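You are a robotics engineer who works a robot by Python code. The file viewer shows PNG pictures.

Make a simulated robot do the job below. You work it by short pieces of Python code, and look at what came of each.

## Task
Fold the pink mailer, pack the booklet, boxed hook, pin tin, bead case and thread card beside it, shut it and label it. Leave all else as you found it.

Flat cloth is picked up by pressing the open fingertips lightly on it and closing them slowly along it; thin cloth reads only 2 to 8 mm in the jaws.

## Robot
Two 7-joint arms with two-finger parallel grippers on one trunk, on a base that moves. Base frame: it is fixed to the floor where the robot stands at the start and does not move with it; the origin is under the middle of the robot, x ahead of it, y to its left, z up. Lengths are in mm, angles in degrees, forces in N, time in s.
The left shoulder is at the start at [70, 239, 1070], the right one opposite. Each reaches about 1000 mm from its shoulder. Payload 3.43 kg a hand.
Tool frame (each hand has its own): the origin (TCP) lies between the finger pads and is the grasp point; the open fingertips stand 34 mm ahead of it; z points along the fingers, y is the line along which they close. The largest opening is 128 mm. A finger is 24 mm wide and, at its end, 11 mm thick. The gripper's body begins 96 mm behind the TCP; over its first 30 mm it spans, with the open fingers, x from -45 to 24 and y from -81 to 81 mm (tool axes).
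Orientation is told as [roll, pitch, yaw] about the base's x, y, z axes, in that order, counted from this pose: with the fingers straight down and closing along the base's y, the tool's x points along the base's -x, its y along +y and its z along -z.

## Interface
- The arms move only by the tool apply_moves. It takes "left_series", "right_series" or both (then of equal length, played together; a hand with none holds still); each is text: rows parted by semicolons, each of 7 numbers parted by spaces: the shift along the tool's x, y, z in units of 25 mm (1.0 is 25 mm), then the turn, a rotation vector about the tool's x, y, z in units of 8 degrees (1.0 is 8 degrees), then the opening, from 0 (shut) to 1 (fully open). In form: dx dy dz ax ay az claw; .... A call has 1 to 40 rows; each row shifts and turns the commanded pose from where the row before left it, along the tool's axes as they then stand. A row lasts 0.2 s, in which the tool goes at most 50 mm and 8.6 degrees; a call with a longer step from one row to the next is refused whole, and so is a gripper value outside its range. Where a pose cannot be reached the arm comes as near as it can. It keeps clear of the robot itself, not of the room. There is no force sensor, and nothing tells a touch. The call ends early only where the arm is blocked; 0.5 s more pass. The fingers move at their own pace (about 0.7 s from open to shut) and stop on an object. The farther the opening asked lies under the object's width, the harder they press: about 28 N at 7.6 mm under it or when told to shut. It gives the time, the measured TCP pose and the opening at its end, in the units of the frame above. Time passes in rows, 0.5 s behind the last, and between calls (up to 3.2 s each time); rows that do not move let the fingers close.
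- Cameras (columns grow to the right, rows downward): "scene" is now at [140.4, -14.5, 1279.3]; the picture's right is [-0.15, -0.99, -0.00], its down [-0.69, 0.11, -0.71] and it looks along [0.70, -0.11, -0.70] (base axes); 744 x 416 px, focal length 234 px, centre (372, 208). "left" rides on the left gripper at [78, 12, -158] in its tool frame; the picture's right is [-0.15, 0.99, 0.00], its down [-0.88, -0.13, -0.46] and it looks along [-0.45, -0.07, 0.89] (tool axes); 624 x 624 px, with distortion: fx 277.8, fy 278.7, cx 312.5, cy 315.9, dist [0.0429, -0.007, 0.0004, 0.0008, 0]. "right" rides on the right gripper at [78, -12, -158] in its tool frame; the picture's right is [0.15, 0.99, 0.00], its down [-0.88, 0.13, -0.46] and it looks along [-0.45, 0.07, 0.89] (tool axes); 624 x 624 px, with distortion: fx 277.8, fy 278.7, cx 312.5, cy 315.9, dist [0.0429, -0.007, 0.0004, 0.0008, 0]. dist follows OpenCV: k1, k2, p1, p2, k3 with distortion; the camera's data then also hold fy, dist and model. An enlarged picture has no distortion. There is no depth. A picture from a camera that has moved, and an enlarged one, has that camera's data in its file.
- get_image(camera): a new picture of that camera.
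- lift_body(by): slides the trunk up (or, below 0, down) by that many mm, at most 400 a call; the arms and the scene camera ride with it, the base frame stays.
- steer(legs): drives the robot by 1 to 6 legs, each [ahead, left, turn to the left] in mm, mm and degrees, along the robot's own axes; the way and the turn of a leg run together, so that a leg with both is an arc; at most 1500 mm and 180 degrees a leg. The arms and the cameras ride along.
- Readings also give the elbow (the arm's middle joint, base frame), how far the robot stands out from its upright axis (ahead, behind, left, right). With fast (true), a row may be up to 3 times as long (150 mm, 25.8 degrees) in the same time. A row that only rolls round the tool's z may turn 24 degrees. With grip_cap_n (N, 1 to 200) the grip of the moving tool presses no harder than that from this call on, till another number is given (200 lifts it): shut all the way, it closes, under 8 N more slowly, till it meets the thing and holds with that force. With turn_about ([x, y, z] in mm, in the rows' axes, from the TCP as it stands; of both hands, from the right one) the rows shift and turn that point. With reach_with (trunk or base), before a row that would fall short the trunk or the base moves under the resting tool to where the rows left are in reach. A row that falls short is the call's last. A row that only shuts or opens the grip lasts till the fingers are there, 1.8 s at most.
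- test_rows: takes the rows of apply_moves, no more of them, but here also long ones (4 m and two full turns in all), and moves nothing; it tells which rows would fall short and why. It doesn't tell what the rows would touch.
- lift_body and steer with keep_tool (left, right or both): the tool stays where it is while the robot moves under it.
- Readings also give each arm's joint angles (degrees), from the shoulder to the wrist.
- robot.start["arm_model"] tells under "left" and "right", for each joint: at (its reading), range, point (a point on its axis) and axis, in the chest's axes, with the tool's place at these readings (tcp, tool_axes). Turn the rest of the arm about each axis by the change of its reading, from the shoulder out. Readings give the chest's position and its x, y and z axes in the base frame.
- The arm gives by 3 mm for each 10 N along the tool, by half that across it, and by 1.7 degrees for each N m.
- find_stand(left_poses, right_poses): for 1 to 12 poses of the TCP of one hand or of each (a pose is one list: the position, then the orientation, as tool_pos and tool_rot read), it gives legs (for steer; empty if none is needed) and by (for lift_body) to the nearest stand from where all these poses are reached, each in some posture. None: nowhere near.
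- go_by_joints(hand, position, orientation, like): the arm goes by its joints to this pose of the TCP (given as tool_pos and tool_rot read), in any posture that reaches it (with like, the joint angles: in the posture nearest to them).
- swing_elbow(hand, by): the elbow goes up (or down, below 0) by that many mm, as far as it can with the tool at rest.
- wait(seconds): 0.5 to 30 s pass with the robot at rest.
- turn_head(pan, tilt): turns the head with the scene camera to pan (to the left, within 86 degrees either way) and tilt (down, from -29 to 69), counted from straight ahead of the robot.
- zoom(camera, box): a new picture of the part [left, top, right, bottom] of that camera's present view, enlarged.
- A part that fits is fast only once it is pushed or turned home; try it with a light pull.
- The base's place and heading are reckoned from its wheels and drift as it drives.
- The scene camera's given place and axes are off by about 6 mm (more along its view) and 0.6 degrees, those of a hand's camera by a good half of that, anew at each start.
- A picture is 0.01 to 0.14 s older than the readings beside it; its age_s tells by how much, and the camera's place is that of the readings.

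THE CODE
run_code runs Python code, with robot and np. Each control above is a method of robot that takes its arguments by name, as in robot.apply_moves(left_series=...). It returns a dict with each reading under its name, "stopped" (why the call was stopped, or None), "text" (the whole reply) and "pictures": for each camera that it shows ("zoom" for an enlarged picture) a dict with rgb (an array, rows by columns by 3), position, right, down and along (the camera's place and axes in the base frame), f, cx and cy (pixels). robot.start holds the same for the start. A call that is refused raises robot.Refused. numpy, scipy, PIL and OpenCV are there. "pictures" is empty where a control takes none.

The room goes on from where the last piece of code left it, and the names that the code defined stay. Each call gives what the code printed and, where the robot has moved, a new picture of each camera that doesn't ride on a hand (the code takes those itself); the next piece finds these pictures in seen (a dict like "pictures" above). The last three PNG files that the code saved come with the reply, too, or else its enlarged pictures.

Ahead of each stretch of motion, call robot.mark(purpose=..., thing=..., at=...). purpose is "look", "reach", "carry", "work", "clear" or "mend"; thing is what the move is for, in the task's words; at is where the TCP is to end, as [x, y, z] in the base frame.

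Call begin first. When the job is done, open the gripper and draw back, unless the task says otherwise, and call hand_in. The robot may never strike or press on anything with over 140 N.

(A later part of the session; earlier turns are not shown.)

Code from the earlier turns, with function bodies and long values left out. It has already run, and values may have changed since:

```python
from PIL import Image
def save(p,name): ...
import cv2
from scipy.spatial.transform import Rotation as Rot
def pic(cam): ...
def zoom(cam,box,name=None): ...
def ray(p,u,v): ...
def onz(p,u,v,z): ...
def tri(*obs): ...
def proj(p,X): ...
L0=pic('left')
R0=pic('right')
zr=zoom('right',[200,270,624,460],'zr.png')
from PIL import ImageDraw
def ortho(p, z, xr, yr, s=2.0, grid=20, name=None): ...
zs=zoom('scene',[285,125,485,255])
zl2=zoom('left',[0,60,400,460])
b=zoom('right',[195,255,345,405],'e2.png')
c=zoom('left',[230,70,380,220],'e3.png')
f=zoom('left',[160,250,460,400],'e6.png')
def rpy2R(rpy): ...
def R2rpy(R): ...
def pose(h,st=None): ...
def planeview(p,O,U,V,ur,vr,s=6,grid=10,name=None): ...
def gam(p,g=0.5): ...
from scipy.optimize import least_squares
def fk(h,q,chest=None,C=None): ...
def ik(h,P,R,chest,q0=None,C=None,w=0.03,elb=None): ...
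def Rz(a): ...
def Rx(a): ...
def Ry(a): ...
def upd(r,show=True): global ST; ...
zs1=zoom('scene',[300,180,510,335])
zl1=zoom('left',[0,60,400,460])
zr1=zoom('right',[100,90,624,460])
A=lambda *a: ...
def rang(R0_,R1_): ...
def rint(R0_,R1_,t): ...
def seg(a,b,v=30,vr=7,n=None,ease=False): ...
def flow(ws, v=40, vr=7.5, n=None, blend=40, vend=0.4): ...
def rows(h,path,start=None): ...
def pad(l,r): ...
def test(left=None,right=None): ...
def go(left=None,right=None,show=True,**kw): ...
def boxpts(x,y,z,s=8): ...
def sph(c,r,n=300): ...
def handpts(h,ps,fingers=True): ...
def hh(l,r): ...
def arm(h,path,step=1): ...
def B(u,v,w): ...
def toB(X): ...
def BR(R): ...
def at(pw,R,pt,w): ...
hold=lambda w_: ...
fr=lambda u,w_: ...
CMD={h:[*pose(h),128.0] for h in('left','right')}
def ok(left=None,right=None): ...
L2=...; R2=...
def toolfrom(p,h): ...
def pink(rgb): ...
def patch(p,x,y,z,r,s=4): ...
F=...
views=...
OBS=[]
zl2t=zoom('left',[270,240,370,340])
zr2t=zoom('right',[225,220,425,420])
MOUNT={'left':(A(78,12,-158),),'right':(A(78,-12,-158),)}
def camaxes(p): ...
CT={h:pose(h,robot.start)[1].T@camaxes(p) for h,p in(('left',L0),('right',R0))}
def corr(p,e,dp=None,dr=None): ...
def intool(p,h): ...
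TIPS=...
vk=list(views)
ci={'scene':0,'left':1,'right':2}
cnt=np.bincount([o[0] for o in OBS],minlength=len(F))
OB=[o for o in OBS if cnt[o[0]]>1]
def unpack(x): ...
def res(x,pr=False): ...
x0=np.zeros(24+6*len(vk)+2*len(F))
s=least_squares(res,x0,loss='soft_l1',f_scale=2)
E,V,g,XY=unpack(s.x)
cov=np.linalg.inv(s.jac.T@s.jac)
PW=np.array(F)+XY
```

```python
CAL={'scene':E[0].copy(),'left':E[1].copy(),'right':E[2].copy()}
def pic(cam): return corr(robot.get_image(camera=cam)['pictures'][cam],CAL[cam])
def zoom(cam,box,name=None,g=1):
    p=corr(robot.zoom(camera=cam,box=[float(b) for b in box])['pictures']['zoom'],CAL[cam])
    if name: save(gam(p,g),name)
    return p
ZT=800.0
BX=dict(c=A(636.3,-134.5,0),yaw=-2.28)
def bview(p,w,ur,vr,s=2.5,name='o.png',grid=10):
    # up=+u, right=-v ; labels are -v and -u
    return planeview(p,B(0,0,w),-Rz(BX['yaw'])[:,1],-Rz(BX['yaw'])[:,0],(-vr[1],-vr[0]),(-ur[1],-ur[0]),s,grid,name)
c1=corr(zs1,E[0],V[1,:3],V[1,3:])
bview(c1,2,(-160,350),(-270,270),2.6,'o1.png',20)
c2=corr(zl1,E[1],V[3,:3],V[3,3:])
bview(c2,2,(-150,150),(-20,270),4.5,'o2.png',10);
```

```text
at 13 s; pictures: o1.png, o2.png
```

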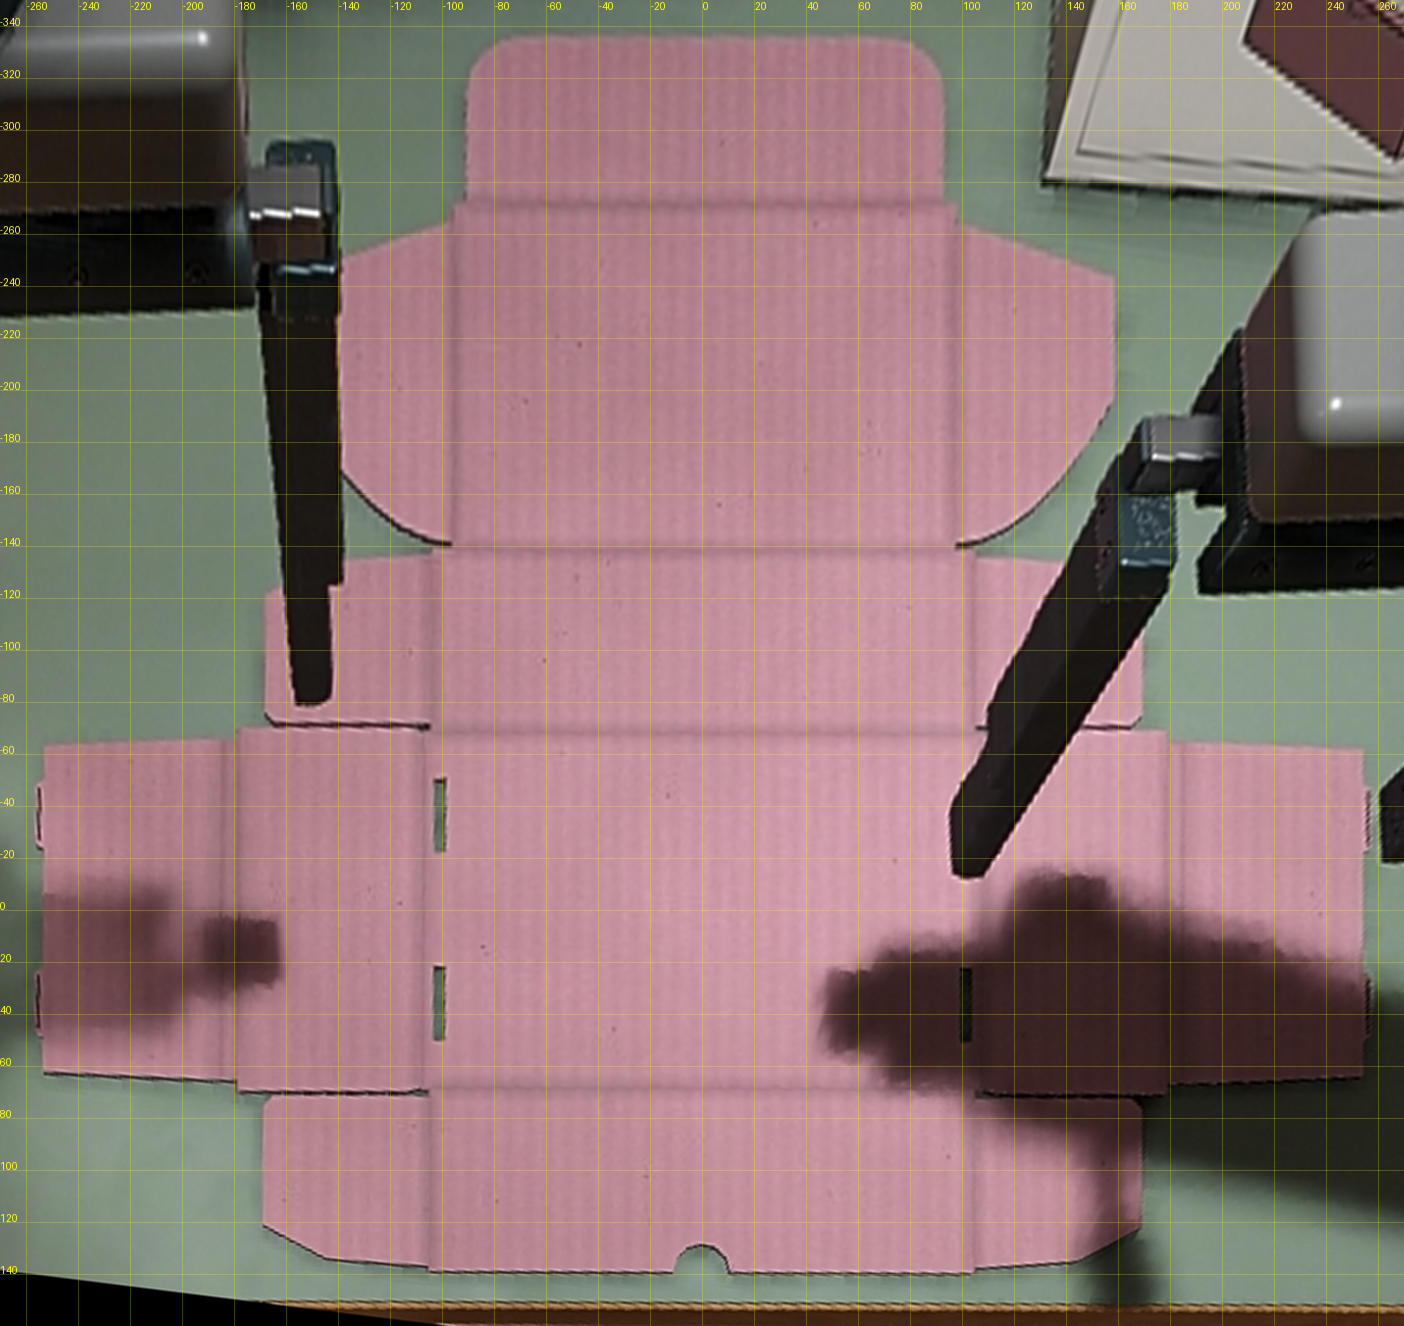

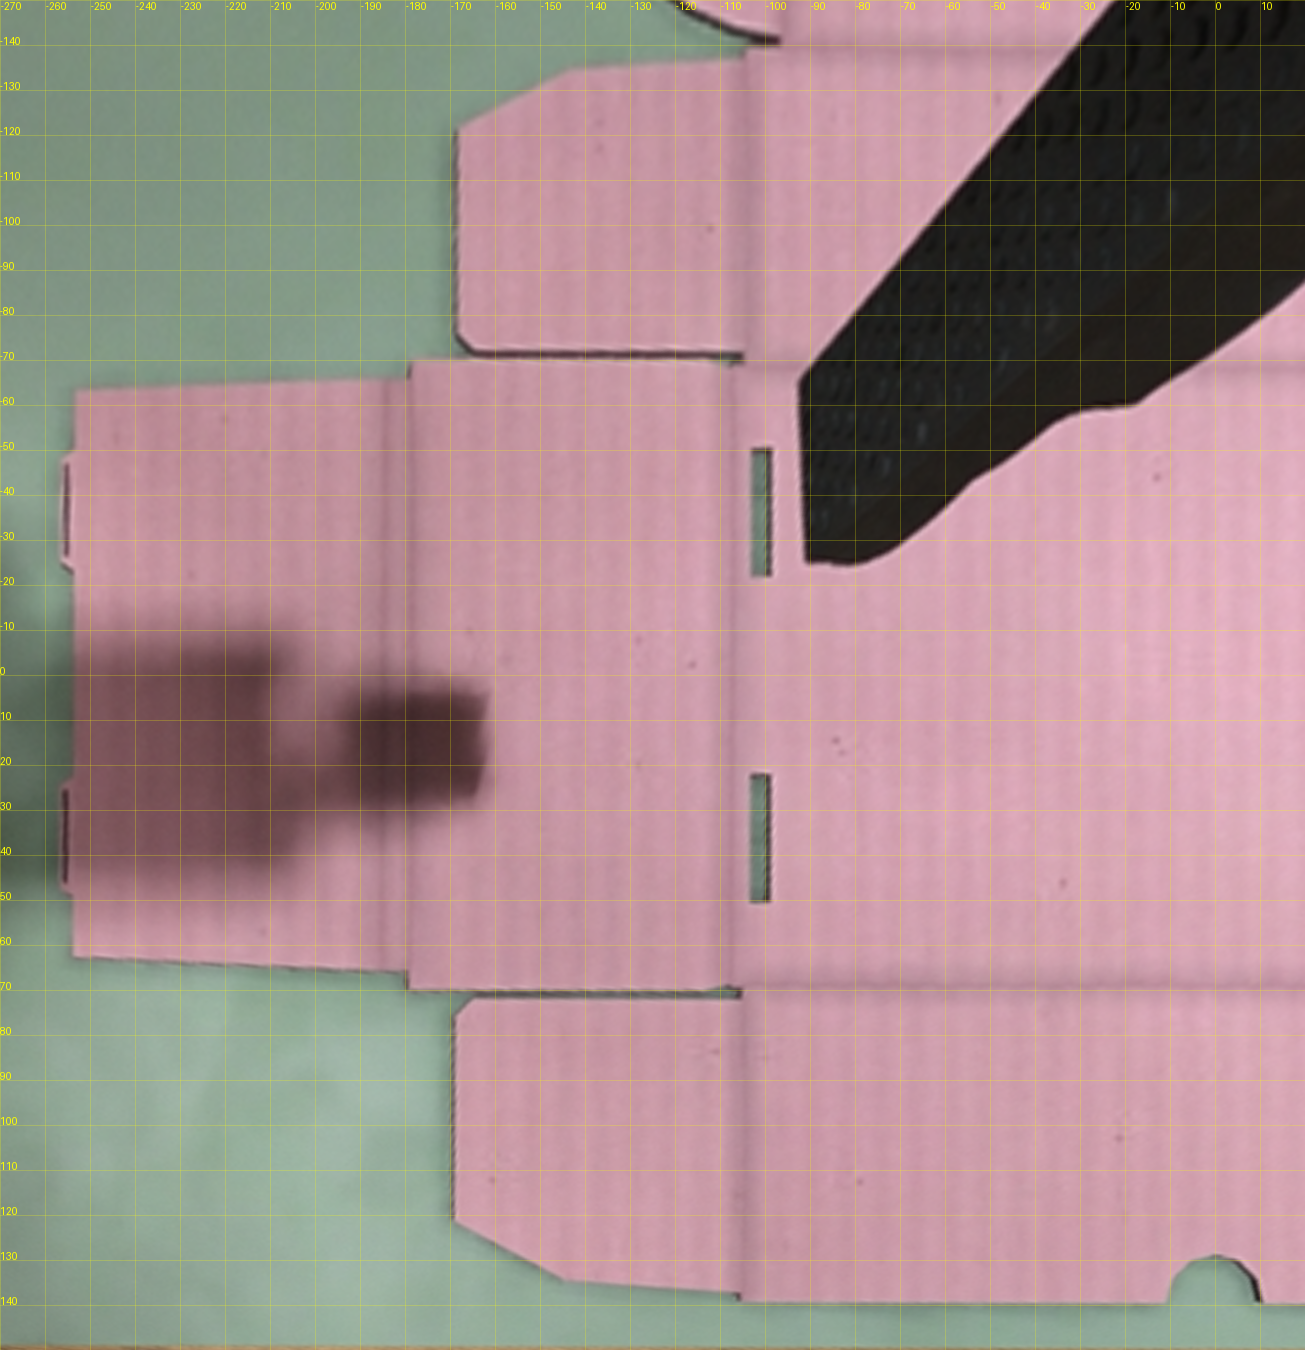

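```python
np.set_printoptions(precision=1,suppress=True,linewidth=160)
CMD['left'][0]=CMD['left'][0]+A(-1.5,-0.7,1.8);CMD['right'][0]=CMD['right'][0]+A(-1.9,1.8,1.9)
RH=BR(Rx(-45));RW=BR(Ry(-3)@Rz(-90))
hold=lambda w_: at(B(16,-17,w_),RH,(0,10,33),0)
fr=lambda u,w_: at(B(u,-29,w_),RW,(0,-35,34),70)
robot.mark(purpose='work',thing='pink mailer front wall',at=fr(-142,-0.7)[0].tolist())
pl=seg(CMD['left'],hold(-1.2),n=4,ease=True);pr=seg(CMD['right'],fr(-142.5,-0.7),n=4,ease=True)
r=go(pl,pr)
save(gam(zoom('right',[225,220,425,420])),'r.png');save(gam(zoom('left',[230,100,430,300])),'l.png')
```

```text
t 13.8 stopped None
  left [652.6, -135.9, 834.6] [-45.1, 0.1, -2.3] w 0.0 elb [538.2, 347.5, 983.4] q [45, 17, -73, 99, 65, -55, 66]
  right [524.7, -159.3, 836.2] [2.6, -0.3, -92.2] w 70.2 elb [474.2, -492.9, 1036.3] q [45, 43, -78, 138, -130, 100, 0]
  chest [165.0, 13.9, 1270.2] out [552.0, 299.0, 404.0, 582.0] base [158.7, 19.0, -0.2]
   left meas-cmd [ 0.3 -0.   5.4] [-0.1  0.1 -0. ]
   right meas-cmd [-1.2 -0.2  1.1] [-0.3  0.4  0.1]
at 14 s; pictures: scene, r.png, l.png
```

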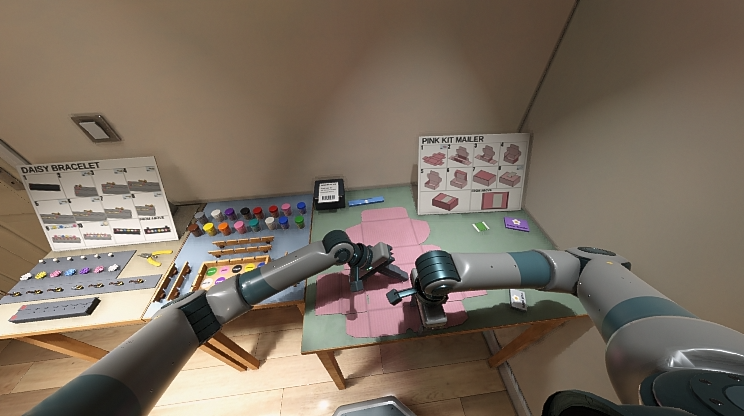

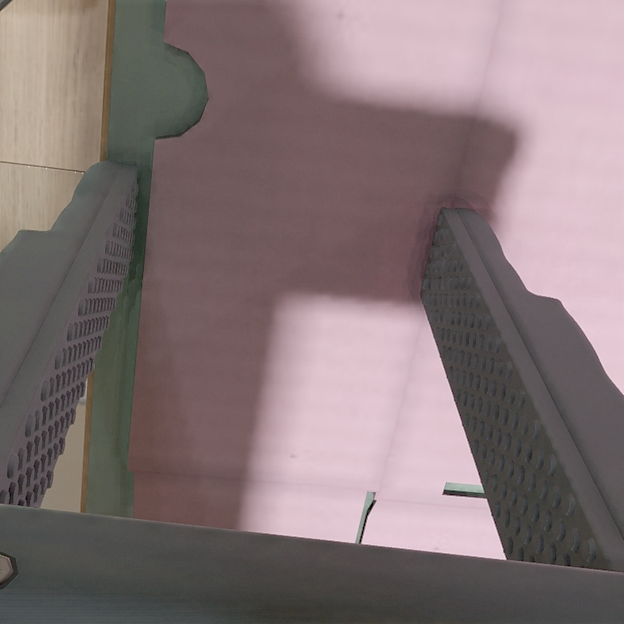

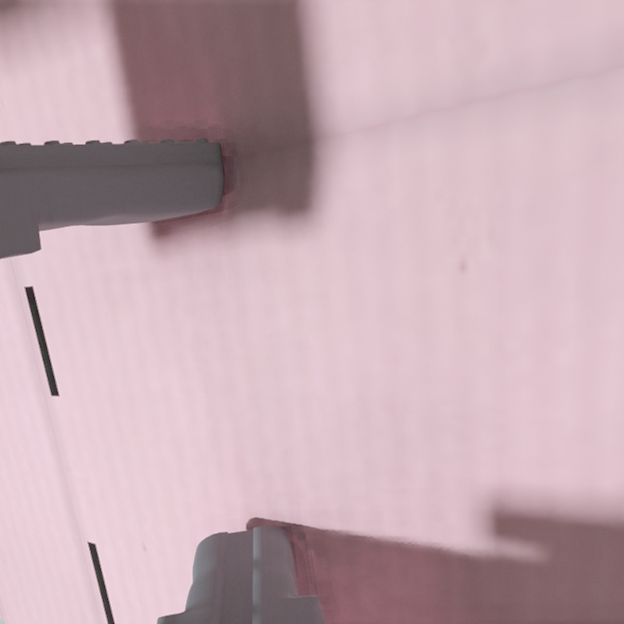

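```python
def farc(t,rad=67.3): 
    t=np.radians(t);return fr(-68.7-rad*np.cos(t),-0.3+rad*np.sin(t))
pr=seg(CMD['right'],fr(-136.0,-0.5),n=3)+[farc(t) for t in(1.5,4,8,13,19,26,33,40)]
robot.mark(purpose='work',thing='pink mailer front wall',at=pr[-1][0].tolist())
r=go(None,pr)
save(gam(pic('right'),.7),'r.png');save(gam(pic('left'),.7),'l.png')
```

```text
t 16.5 stopped None
  left [655.4, -136.4, 833.2] [-45.3, 0.0, -2.3] w 0.0 elb [534.8, 349.6, 979.0] q [45, 17, -73, 99, 64, -54, 66]
  right [548.2, -160.2, 877.5] [2.7, -0.2, -92.3] w 70.0 elb [492.4, -488.0, 1055.2] q [50, 42, -74, 138, -122, 103, 0]
  chest [165.9, 14.5, 1269.4] out [553.0, 299.0, 404.0, 582.0] base [158.7, 19.0, -0.2]
   left meas-cmd [ 3.1 -0.5  4. ] [-0.3  0.  -0. ]
   right meas-cmd [ 0.1 -0.2 -1.2] [-0.2  0.3 -0. ]
at 16 s; pictures: scene, r.png, l.png
```

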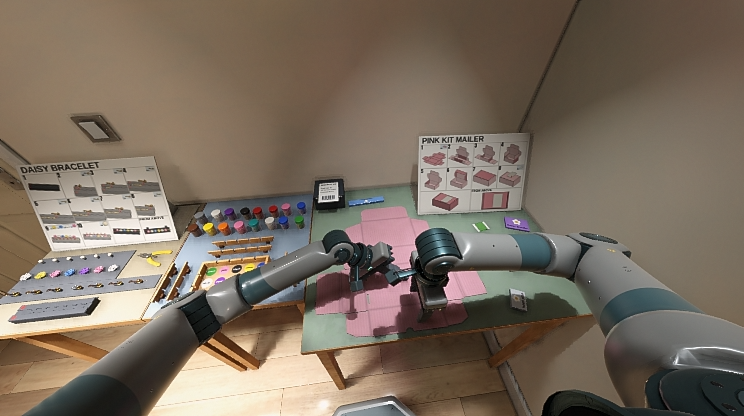

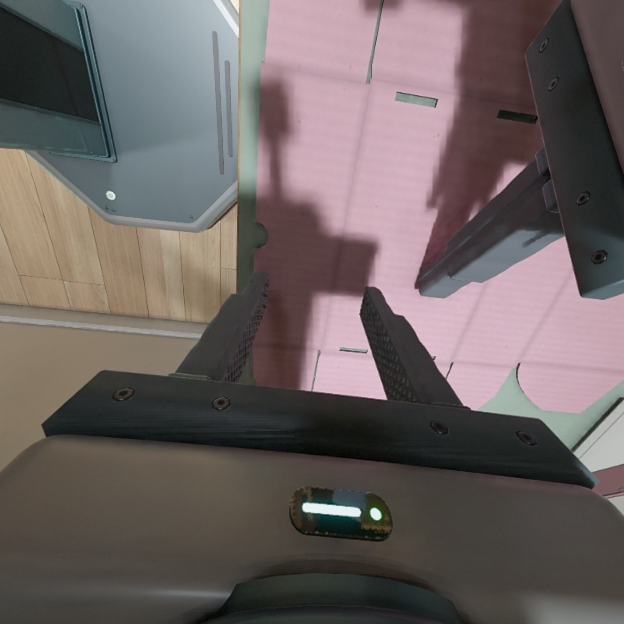

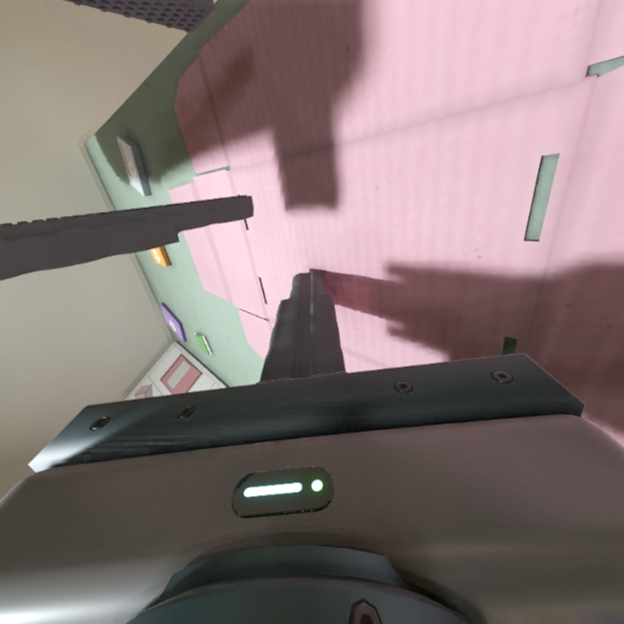

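```python
R3=zoom('right',[130,0,530,400]);L3=pic('left')
bview(R3,2.3,(-160,20),(-130,130),5,'o1.png',10)
bview(L3,2.3,(-160,80),(-180,130),4,'o2.png',10)
S3=zoom('scene',[335,295,475,350],'o3.png');
```

```text
at 16 s; pictures: o1.png, o2.png, o3.png
```

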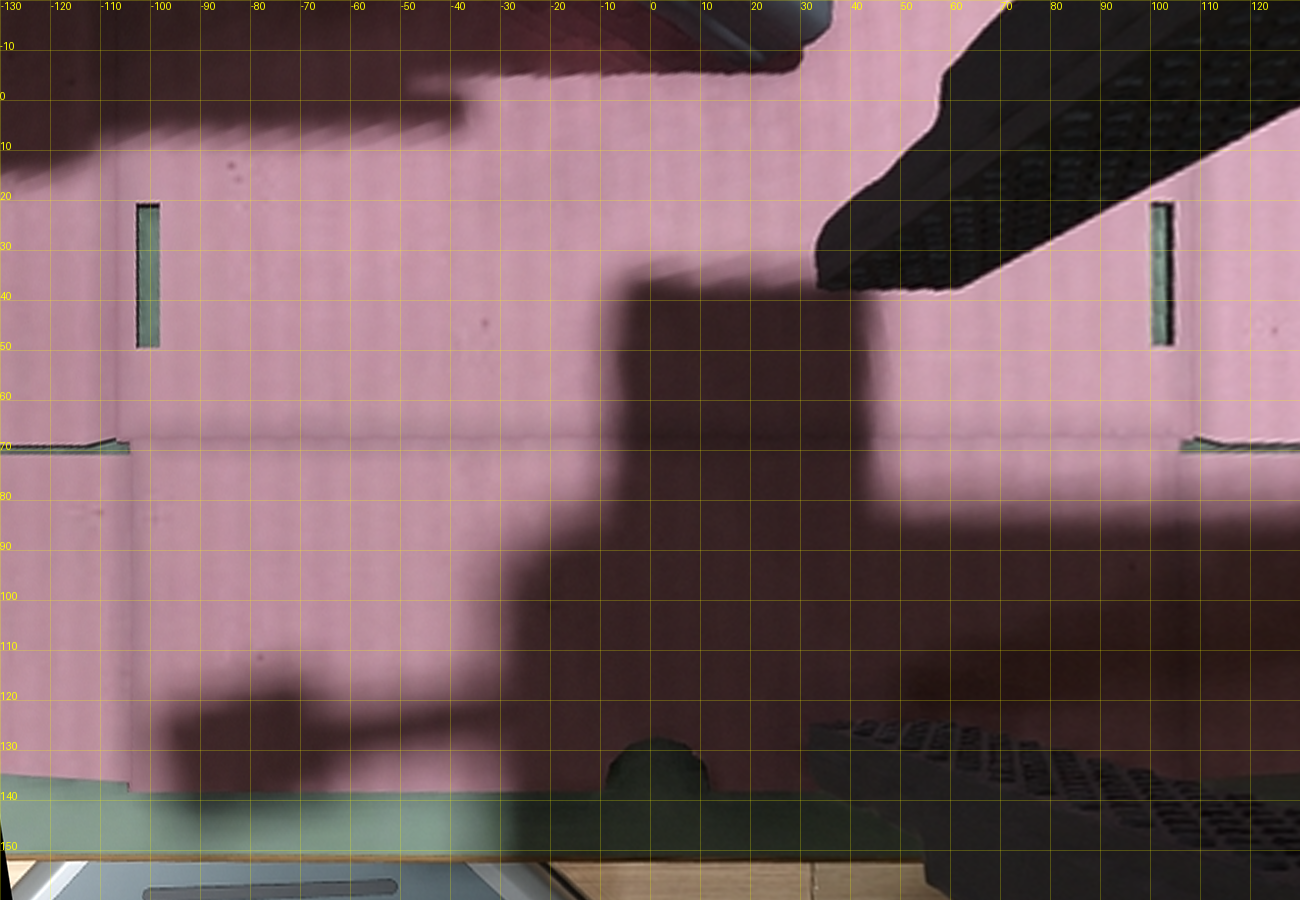

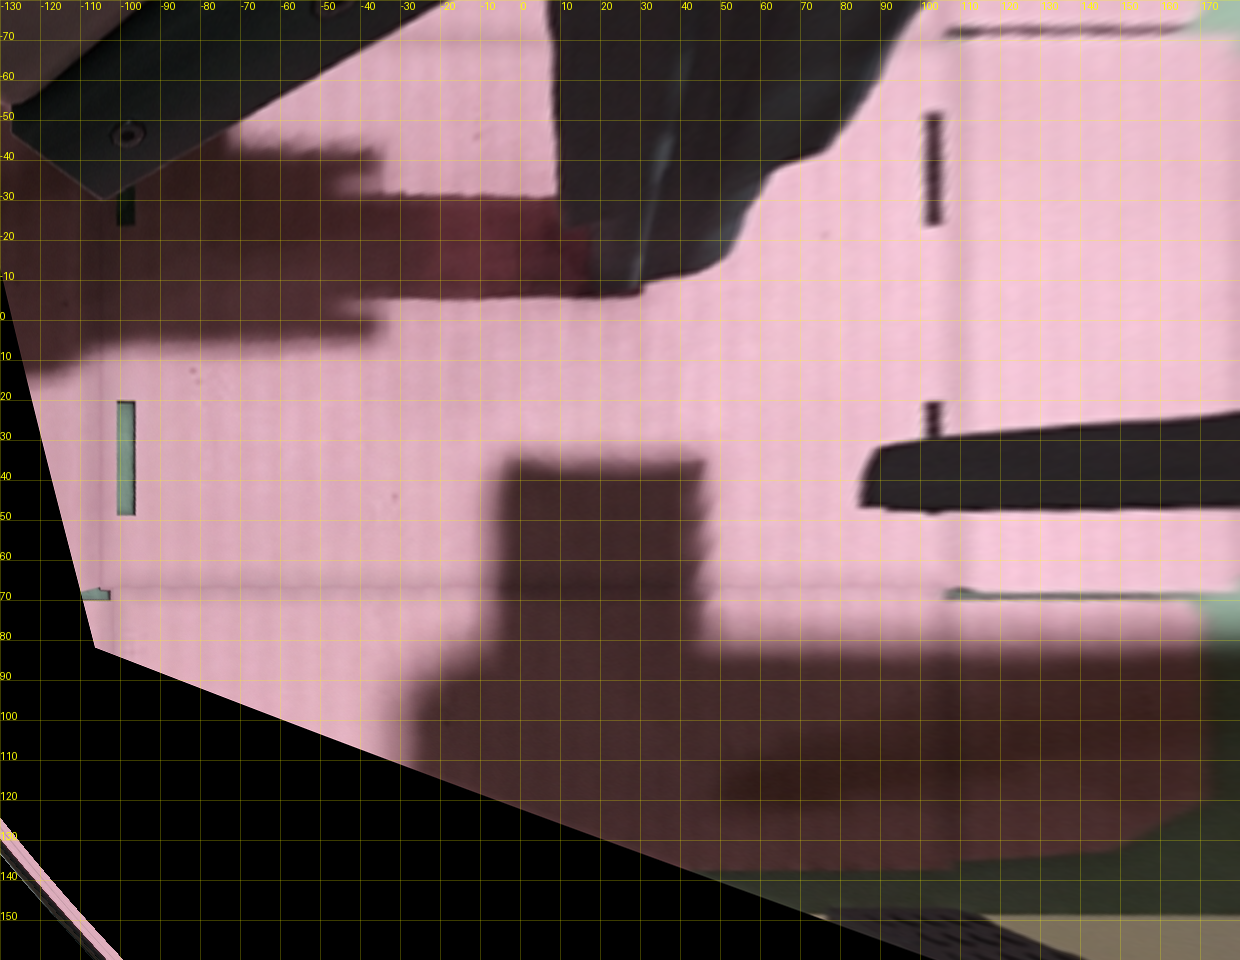

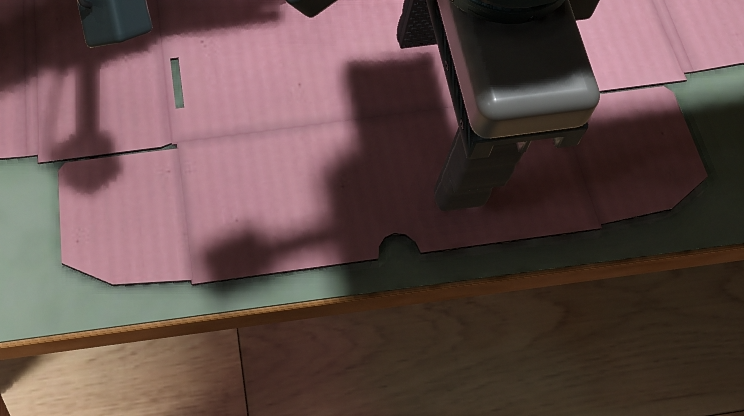

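```python
fc=corr(f,CAL['left'])
zt=zoom('scene',[265,235,335,315],'g1.png')
save(fc,'g2.png')
zl0=corr(zl2,CAL['left'])
```

```text
at 16 s; pictures: g1.png, g2.png
```

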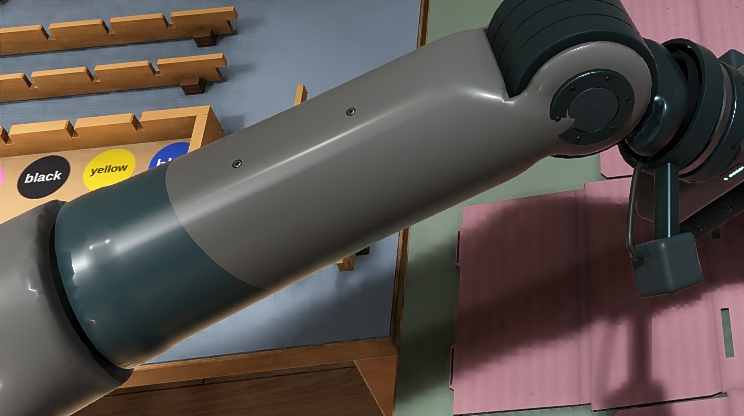

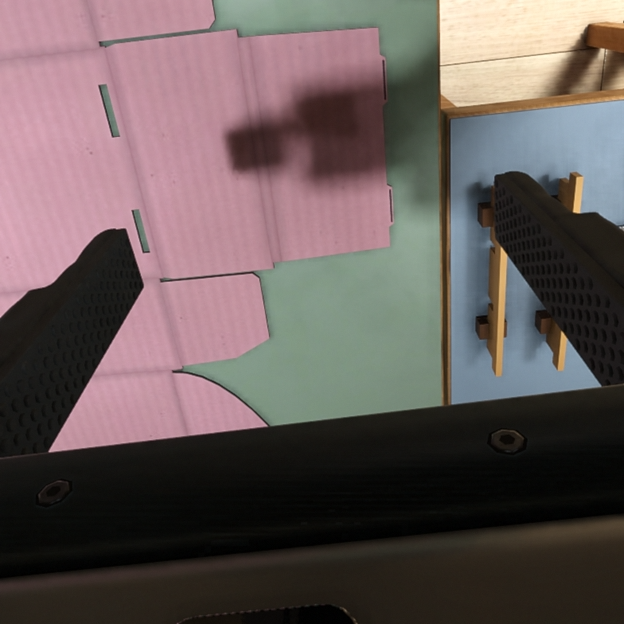

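```python
X,e_=tri((fc,450,119),(zt,390,336));print('blue corner',X,e_,toB(X))
cc=corr(c,CAL['left']);print('green corner',toB(onz(cc,576,56,800)),'wood',toB(onz(cc,582,52,799)))
print('left edge',toB(onz(fc,440,50,800)),toB(onz(fc,441,300,800)))
for n,uv in(('wood piece',(499,374)),('foot',(478,205))):print(n,toB(onz(fc,*uv,X[2]+10)))
```

```text
blue corner [637.3 157.5 799.6] [0.8, 0.8] [-10.7 291.8  -0.4]
green corner [-150.1  286.     0. ] wood [-150.9  287.6   -1. ]
left edge [-48.1 287.4   0. ] [106.  286.1   0. ]
wood piece [163.1 323.4   9.6]
foot [ 38.9 306.9   9.6]
at 16 s; pictures: none, as the robot has not moved
```

```python
c_old=BX['c'].copy()
dU=Rz(BX['yaw'])@A(-24,0,0)
h0=CMD['left'];h1=[h0[0]+A(0,0,2.0),h0[1],0.];h2=[h1[0]+dU+A(1.5,0,0)*0,h0[1],0.];h3=[h2[0]-A(0,0,1.5),h0[1],0.]
def mk(tilt,op):
    R=BR(Ry(-tilt)@Rz(-90));return lambda u,w_: at(B(u,-29,w_),R,(0,-op/2,34),op)
for tilt,op in((7,110),(9,85),(11,70)):
    fr2=mk(tilt,op);hu=-68.7-24
    path=[fr2(-169,-8)]+[fr2(hu-68*np.cos(np.radians(t)),-8+68*np.sin(np.radians(t))) for t in range(0,121,15)]
    print(tilt,op,hh([h3],path));arm('right',path[:3])
```

```text
7 110 [25. 19. 17. 14. 13. 19. 24. 27. 27. 27.]
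   0 [ 517. -159.  832.] [43, 43, -80, 140, -137, 100, 1] 0.0 [ 464. -493. 1029.]
   1 [ 525. -159.  832.] [44, 43, -79, 139, -136, 99, 0] 0.0 [ 467. -493. 1032.]
   2 [ 527. -159.  850.] [45, 43, -78, 140, -133, 101, 1] 0.0 [ 474. -492. 1039.]
9 85 [40. 33. 29. 30. 29. 23. 24. 25. 24. 27.]
   0 [ 503. -158.  832.] [42, 43, -81, 143, -141, 102, 3] 0.0 [ 458. -492. 1022.]
   1 [ 511. -159.  832.] [42, 43, -81, 142, -140, 101, 2] 0.0 [ 460. -493. 1025.]
   2 [ 514. -159.  850.] [44, 43, -80, 143, -137, 103, 3] 0.0 [ 468. -491. 1032.]
11 70 [52. 44. 40. 40. 40. 34. 27. 26. 24. 20.]
   0 [ 494. -158.  832.] [40, 42, -82, 144, -145, 103, 4] 2.9 [ 451. -490. 1014.]
   1 [ 502. -158.  832.] [40, 43, -82, 144, -144, 103, 3] 0.0 [ 453. -491. 1017.]
   2 [ 505. -158.  850.] [41, 42, -78, 144, -141, 105, 2] 6.1 [ 457. -487. 1016.]
at 16 s; pictures: none, as the robot has not moved
```

```python
fr2=mk(8,96)
pl=seg(CMD['left'],h1,n=1)+seg(h1,h2,n=5,ease=True)+seg(h2,h3,n=2)
pr=flow([CMD['right'],fr2(-169,14),fr2(-169,-8)],n=8,blend=12)
robot.mark(purpose='mend',thing='pink mailer front wall',at=pr[-1][0].tolist())
print(hh(pl,pr))
if ok(pl,pr):
    r=go(pl,pr)
    R3=zoom('right',[130,0,530,400]);L3=pic('left')
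    bview(R3,2.3,(-190,20),(-130,130),5,'o1.png',10);save(gam(R3,.7),'r.png')
```

```text
[27. 26. 27. 29. 31. 31. 32. 33.]
test: every row is in reach
t 18.6 stopped None
  left [631.0, -136.3, 834.4] [-45.3, -0.1, -2.2] w 0.0 elb [526.4, 353.9, 974.7] q [44, 17, -73, 103, 61, -55, 70]
  right [508.5, -160.5, 830.3] [8.1, -0.2, -92.2] w 96.1 elb [464.1, -493.5, 1026.6] q [43, 43, -82, 142, -139, 101, 3]
  chest [167.0, 15.1, 1271.5] out [527.0, 299.0, 406.0, 581.0] base [158.7, 19.0, -0.2]
   left meas-cmd [ 2.7 -1.4  4.7] [-0.3 -0.1  0.1]
   right meas-cmd [-0.5 -2.  -2. ] [-0.2 -0.1  0.1]
at 19 s; pictures: scene, o1.png, r.png
```

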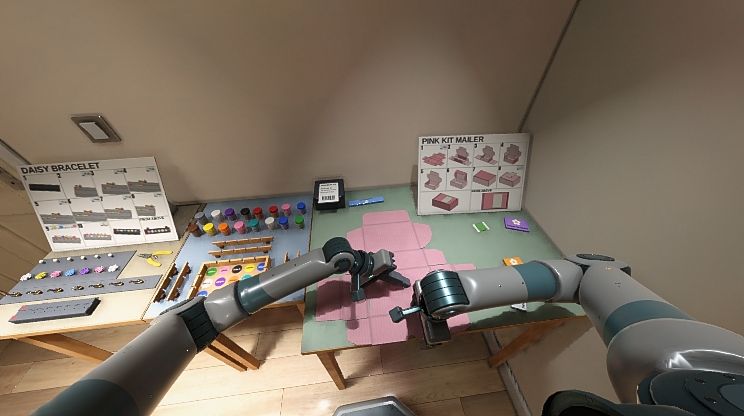

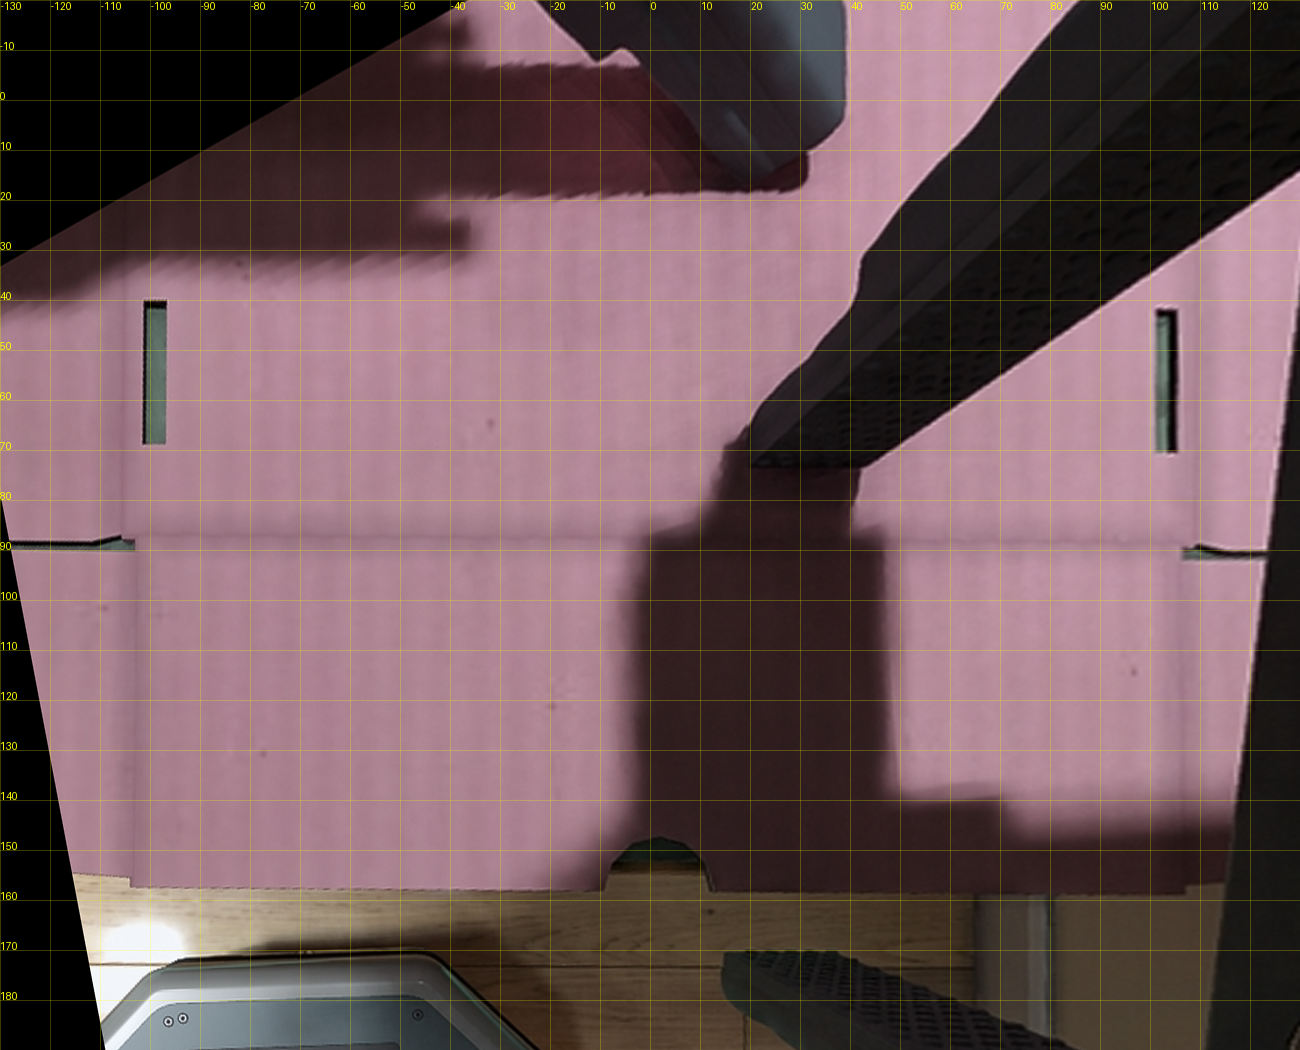

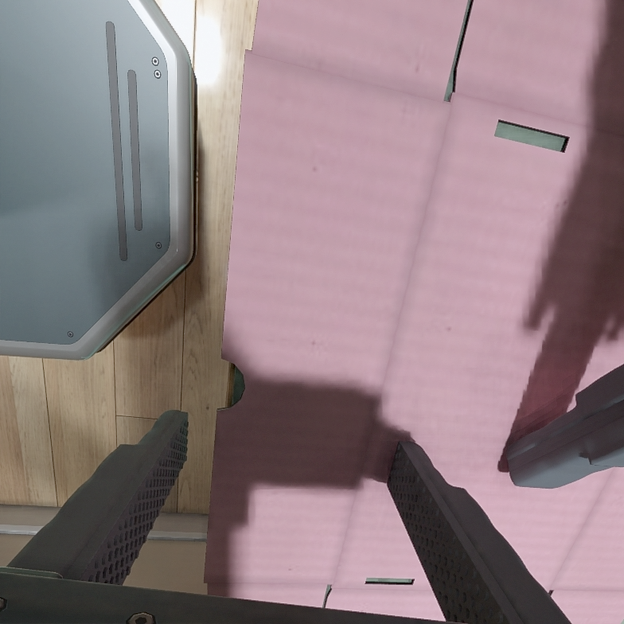

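```python
CMD['right'][0]=CMD['right'][0]+A(-0.2,-0.8,-1.2)
BX=dict(c=B(-19.4,-1,0)*A(1,1,0),yaw=-2.7)
RW=BR(Ry(-8)@Rz(-90))
fp=lambda u,w_,d=8: at(B(u,-29,w_),RW,(0,-48,34-d),96)
def farc(t,rad=68.0,d=8):
    t=np.radians(t);return fp(-68.7-rad*np.cos(t),0.5+rad*np.sin(t),d)
pr=seg(CMD['right'],farc(0),n=4,ease=True)+[farc(t) for t in(3,8,14,21,29,37,45)]
robot.mark(purpose='work',thing='pink mailer front wall',at=pr[-1][0].tolist())
print(hh(None,pr))
if ok(None,pr):
    r=go(None,pr)
    R3=zoom('right',[130,0,530,400]);L3=pic('left')
    save(gam(R3,.7),'r.png');save(gam(L3,.7),'l.png')
```

```text
[31. 27. 24. 22. 22. 21. 19. 20. 22. 19. 17.]
test: every row is in reach
t 21.4 stopped None
  left [632.9, -136.2, 833.8] [-45.2, -0.3, -2.1] w 0.0 elb [529.7, 351.8, 976.2] q [44, 17, -73, 103, 61, -55, 70]
  right [541.5, -159.6, 880.7] [7.6, -0.2, -92.6] w 96.9 elb [491.3, -489.0, 1053.4] q [49, 42, -76, 142, -128, 104, 3]
  chest [166.9, 14.9, 1271.5] out [528.0, 299.0, 406.0, 581.0] base [158.7, 18.9, -0.2]
   left meas-cmd [ 4.6 -1.3  4.1] [-0.2 -0.3  0.2]
   right meas-cmd [-1.2  0.7 -0.3] [-0.2  0.4  0.1]
at 21 s; pictures: scene, r.png, l.png
```

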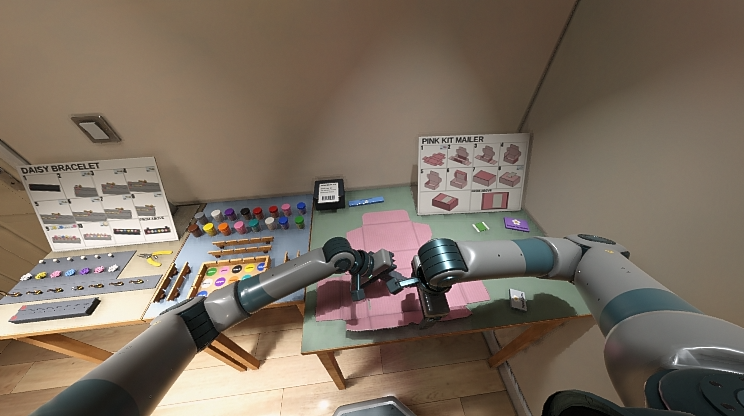

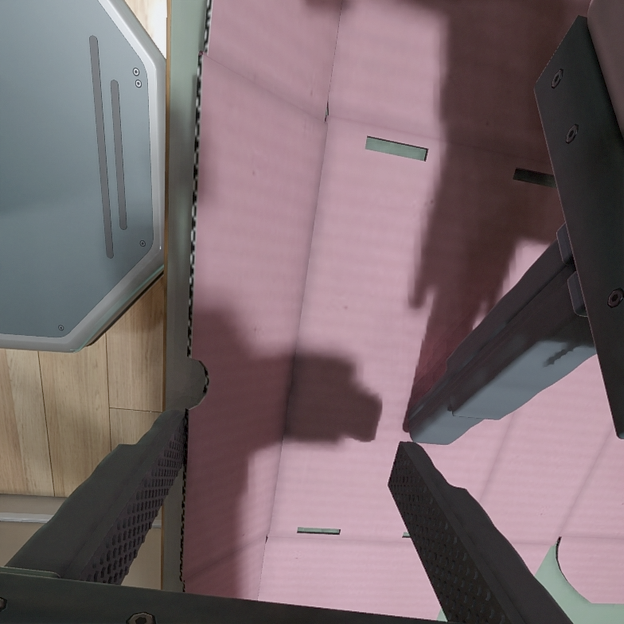

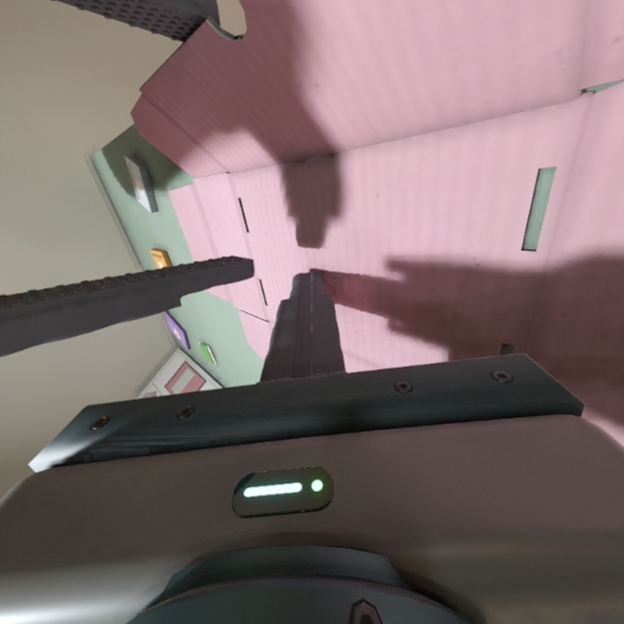

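```python
def Bp(u,v,w): return B(u,v,w)
def frontpt(t,r,v,off=0):
    t=np.radians(t);return B(-68.7-r*np.cos(t)+off*np.sin(t),v,1.15+r*np.sin(t)+off*np.cos(t))
def overlay(p,polys,name,g=.7,col=(0,255,255)):
    I=Image.fromarray(gam(p,g)['rgb']);d=ImageDraw.Draw(I)
    for P in polys:
        P=np.array(P);Q=np.concatenate([np.linspace(a,b,12) for a,b in zip(P,P[1:])]) if len(P)>1 else P
        if ((Q-p['position'])@p['along']).min()<10: continue
        uv=proj(p,Q)
        if len(Q)>1: d.line([tuple(x) for x in uv],fill=col,width=1)
        else: d.ellipse([uv[0,0]-2,uv[0,1]-2,uv[0,0]+2,uv[0,1]+2],outline=col)
    I.save(name)
Lz=zoom('left',[130,0,280,150]);Rz3=zoom('right',[225,210,325,310])
P,R=pose('right');print('pad tip',toB(P+R@A(0,-48.4,34)))
tip=[P+R@A(x,-48.4,z) for x,z in((11.5,10),(11.5,34),(-11.5,34),(-11.5,10))]
overlay(Lz,[tip]+[[frontpt(t,70.6,10,1.15),frontpt(t,70.6,-105,1.15)] for t in(35,40,45)],'l.png')
overlay(Rz3,[tip]+[[frontpt(t,70.6,40,1.15),frontpt(t,70.6,-105,1.15)] for t in(35,40,45)],'r.png')
```

```text
pad tip [-117.6  -28.6   40.6]
at 21 s; pictures: l.png, r.png
```

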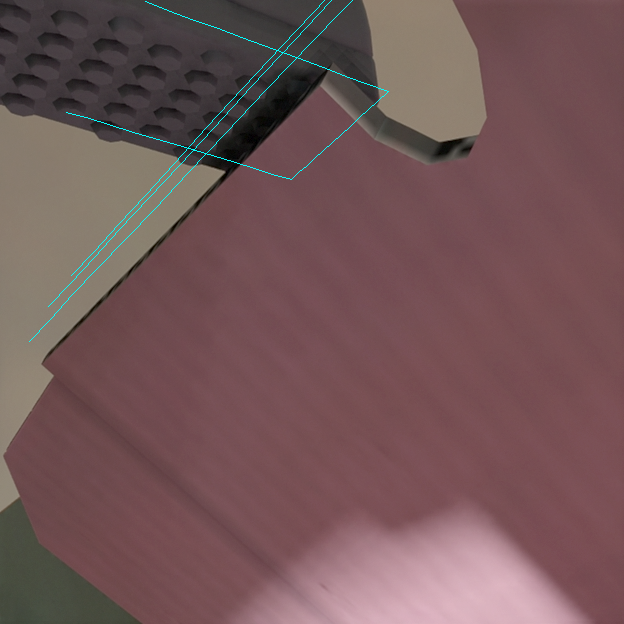

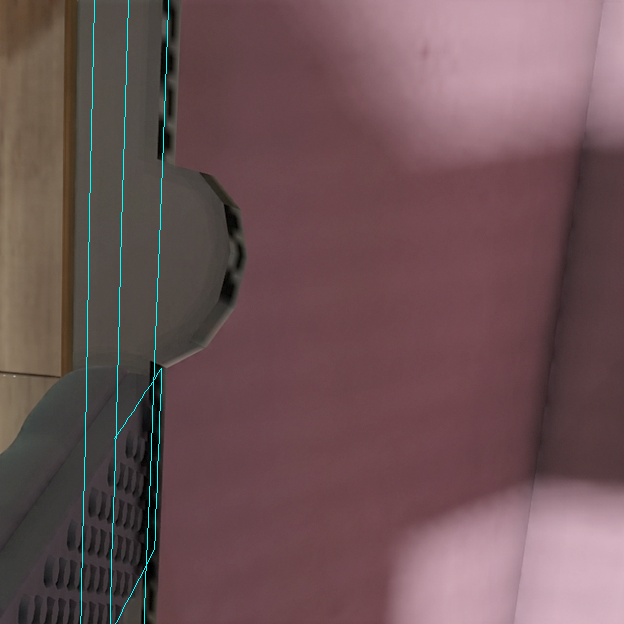

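```python
def ftip(t,r,du=1.5):
    t=np.radians(t);return fp(-68.7+du-r*np.cos(t)-1.15*np.sin(t),1.15+r*np.sin(t)-1.15*np.cos(t),0)
pr=[farc(53,68.5,8),farc(62,69,9),farc(71,69.5,11),ftip(82,56),ftip(92,56),ftip(102,56),ftip(109,56),ftip(112,56),ftip(112,56),ftip(104,56),ftip(90,56),ftip(76,56),ftip(66,56)]
print([toB(p[0]+p[1]@A(0,-48,34)).round().tolist() for p in pr])
robot.mark(purpose='work',thing='pink mailer front wall',at=pr[7][0].tolist())
print(hh(None,pr))
if ok(None,pr):
    r=go(None,pr)
    R3=zoom('right',[130,0,530,400]);L3=pic('left')
    overlay(R3,[[frontpt(t,70.6,105,0),frontpt(t,70.6,-105,0)] for t in(70,80,90,100,110)]+[[B(-68.7,105,2.3),B(-68.7,-105,2.3)]],'r.png');save(gam(L3,.7),'l.png')
```

```text
[[-109.0, -29.0, 47.0], [-100.0, -29.0, 53.0], [-90.0, -29.0, 55.0], [-76.0, -29.0, 56.0], [-66.0, -29.0, 57.0], [-57.0, -29.0, 56.0], [-50.0, -29.0, 54.0], [-47.0, -29.0, 54.0], [-47.0, -29.0, 54.0], [-55.0, -29.0, 56.0], [-68.0, -29.0, 57.0], [-82.0, -29.0, 55.0], [-91.0, -29.0, 52.0]]
[18. 21. 23. 24. 25. 28. 28. 28. 28. 28. 24. 23. 20.]
test: every row is in reach
t 24.4 stopped None
  left [632.0, -134.7, 832.5] [-45.2, -0.2, -2.1] w 0.0 elb [530.3, 351.9, 972.6] q [44, 17, -73, 103, 61, -55, 70]
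  right [567.9, -161.7, 894.0] [8.1, -0.2, -92.8] w 96.2 elb [508.0, -494.0, 1080.4] q [55, 43, -78, 140, -125, 101, 3]
  chest [166.3, 15.8, 1269.7] out [527.0, 299.0, 406.0, 584.0] base [158.7, 19.0, -0.2]
   left meas-cmd [3.7 0.2 2.8] [-0.2 -0.2  0.2]
   right meas-cmd [ 0.6 -0.3  1.8] [-0.2 -0.1 -0.1]
at 24 s; pictures: scene, r.png, l.png
```

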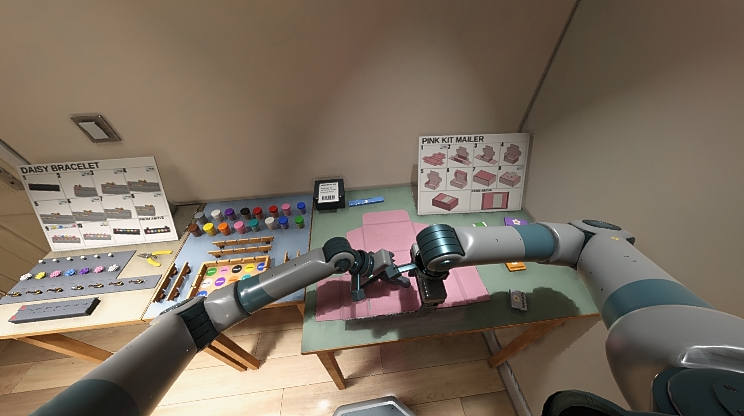

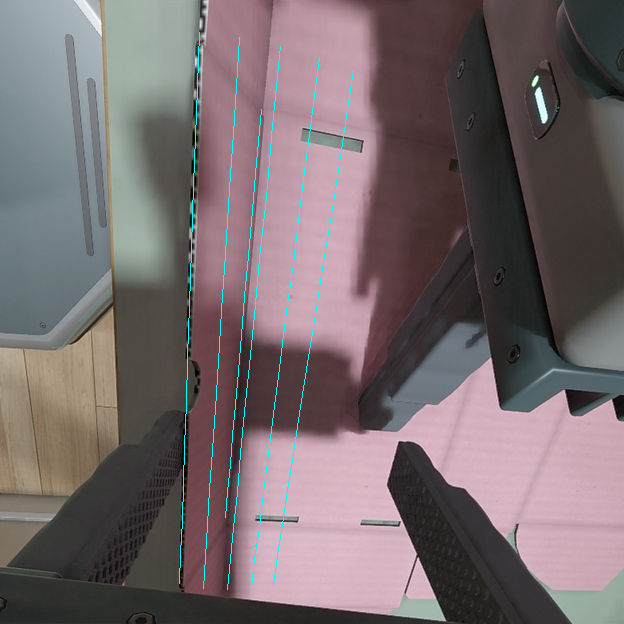

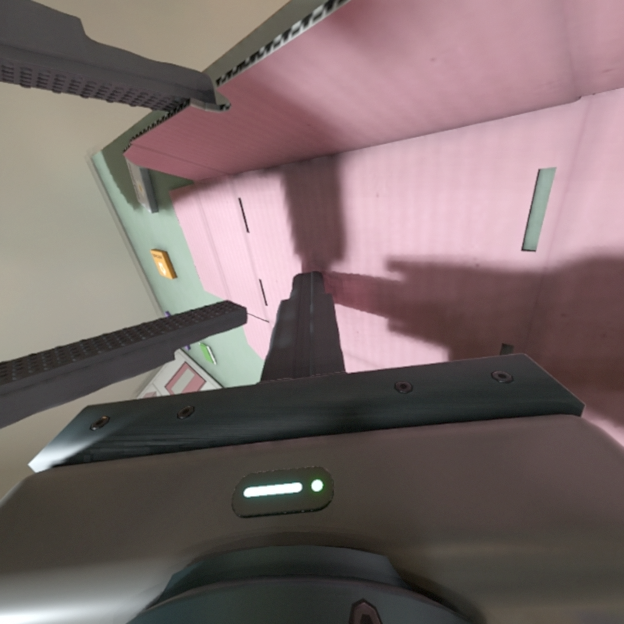

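```python
pr=seg(CMD['right'],fp(-126,38,0),n=4,ease=True)
robot.mark(purpose='clear',thing='pink mailer front wall',at=pr[-1][0].tolist())
r=go(None,pr)
R3=zoom('right',[130,0,530,400]);L3=pic('left')
overlay(R3,[[frontpt(t,70.6,105,0),frontpt(t,70.6,-105,0)] for t in(40,50,60,70)]+[[B(-68.7,105,2.3),B(-68.7,-105,2.3)]],'r.png');save(gam(L3,.7),'l.png')
```

```text
t 25.6 stopped None
  left [631.9, -134.7, 832.4] [-45.3, -0.2, -2.1] w 0.0 elb [527.1, 354.5, 976.2] q [44, 17, -73, 103, 61, -55, 70]
  right [533.0, -157.8, 878.6] [8.1, -0.2, -92.8] w 96.2 elb [496.1, -488.9, 1064.0] q [51, 42, -80, 143, -129, 103, 6]
  chest [166.3, 15.8, 1269.8] out [528.0, 299.0, 406.0, 580.0] base [158.7, 19.0, -0.2]
   left meas-cmd [3.6 0.2 2.7] [-0.3 -0.2  0.2]
   right meas-cmd [0.6 2.  0.3] [-0.2 -0.1 -0.1]
at 26 s; pictures: scene, r.png, l.png
```

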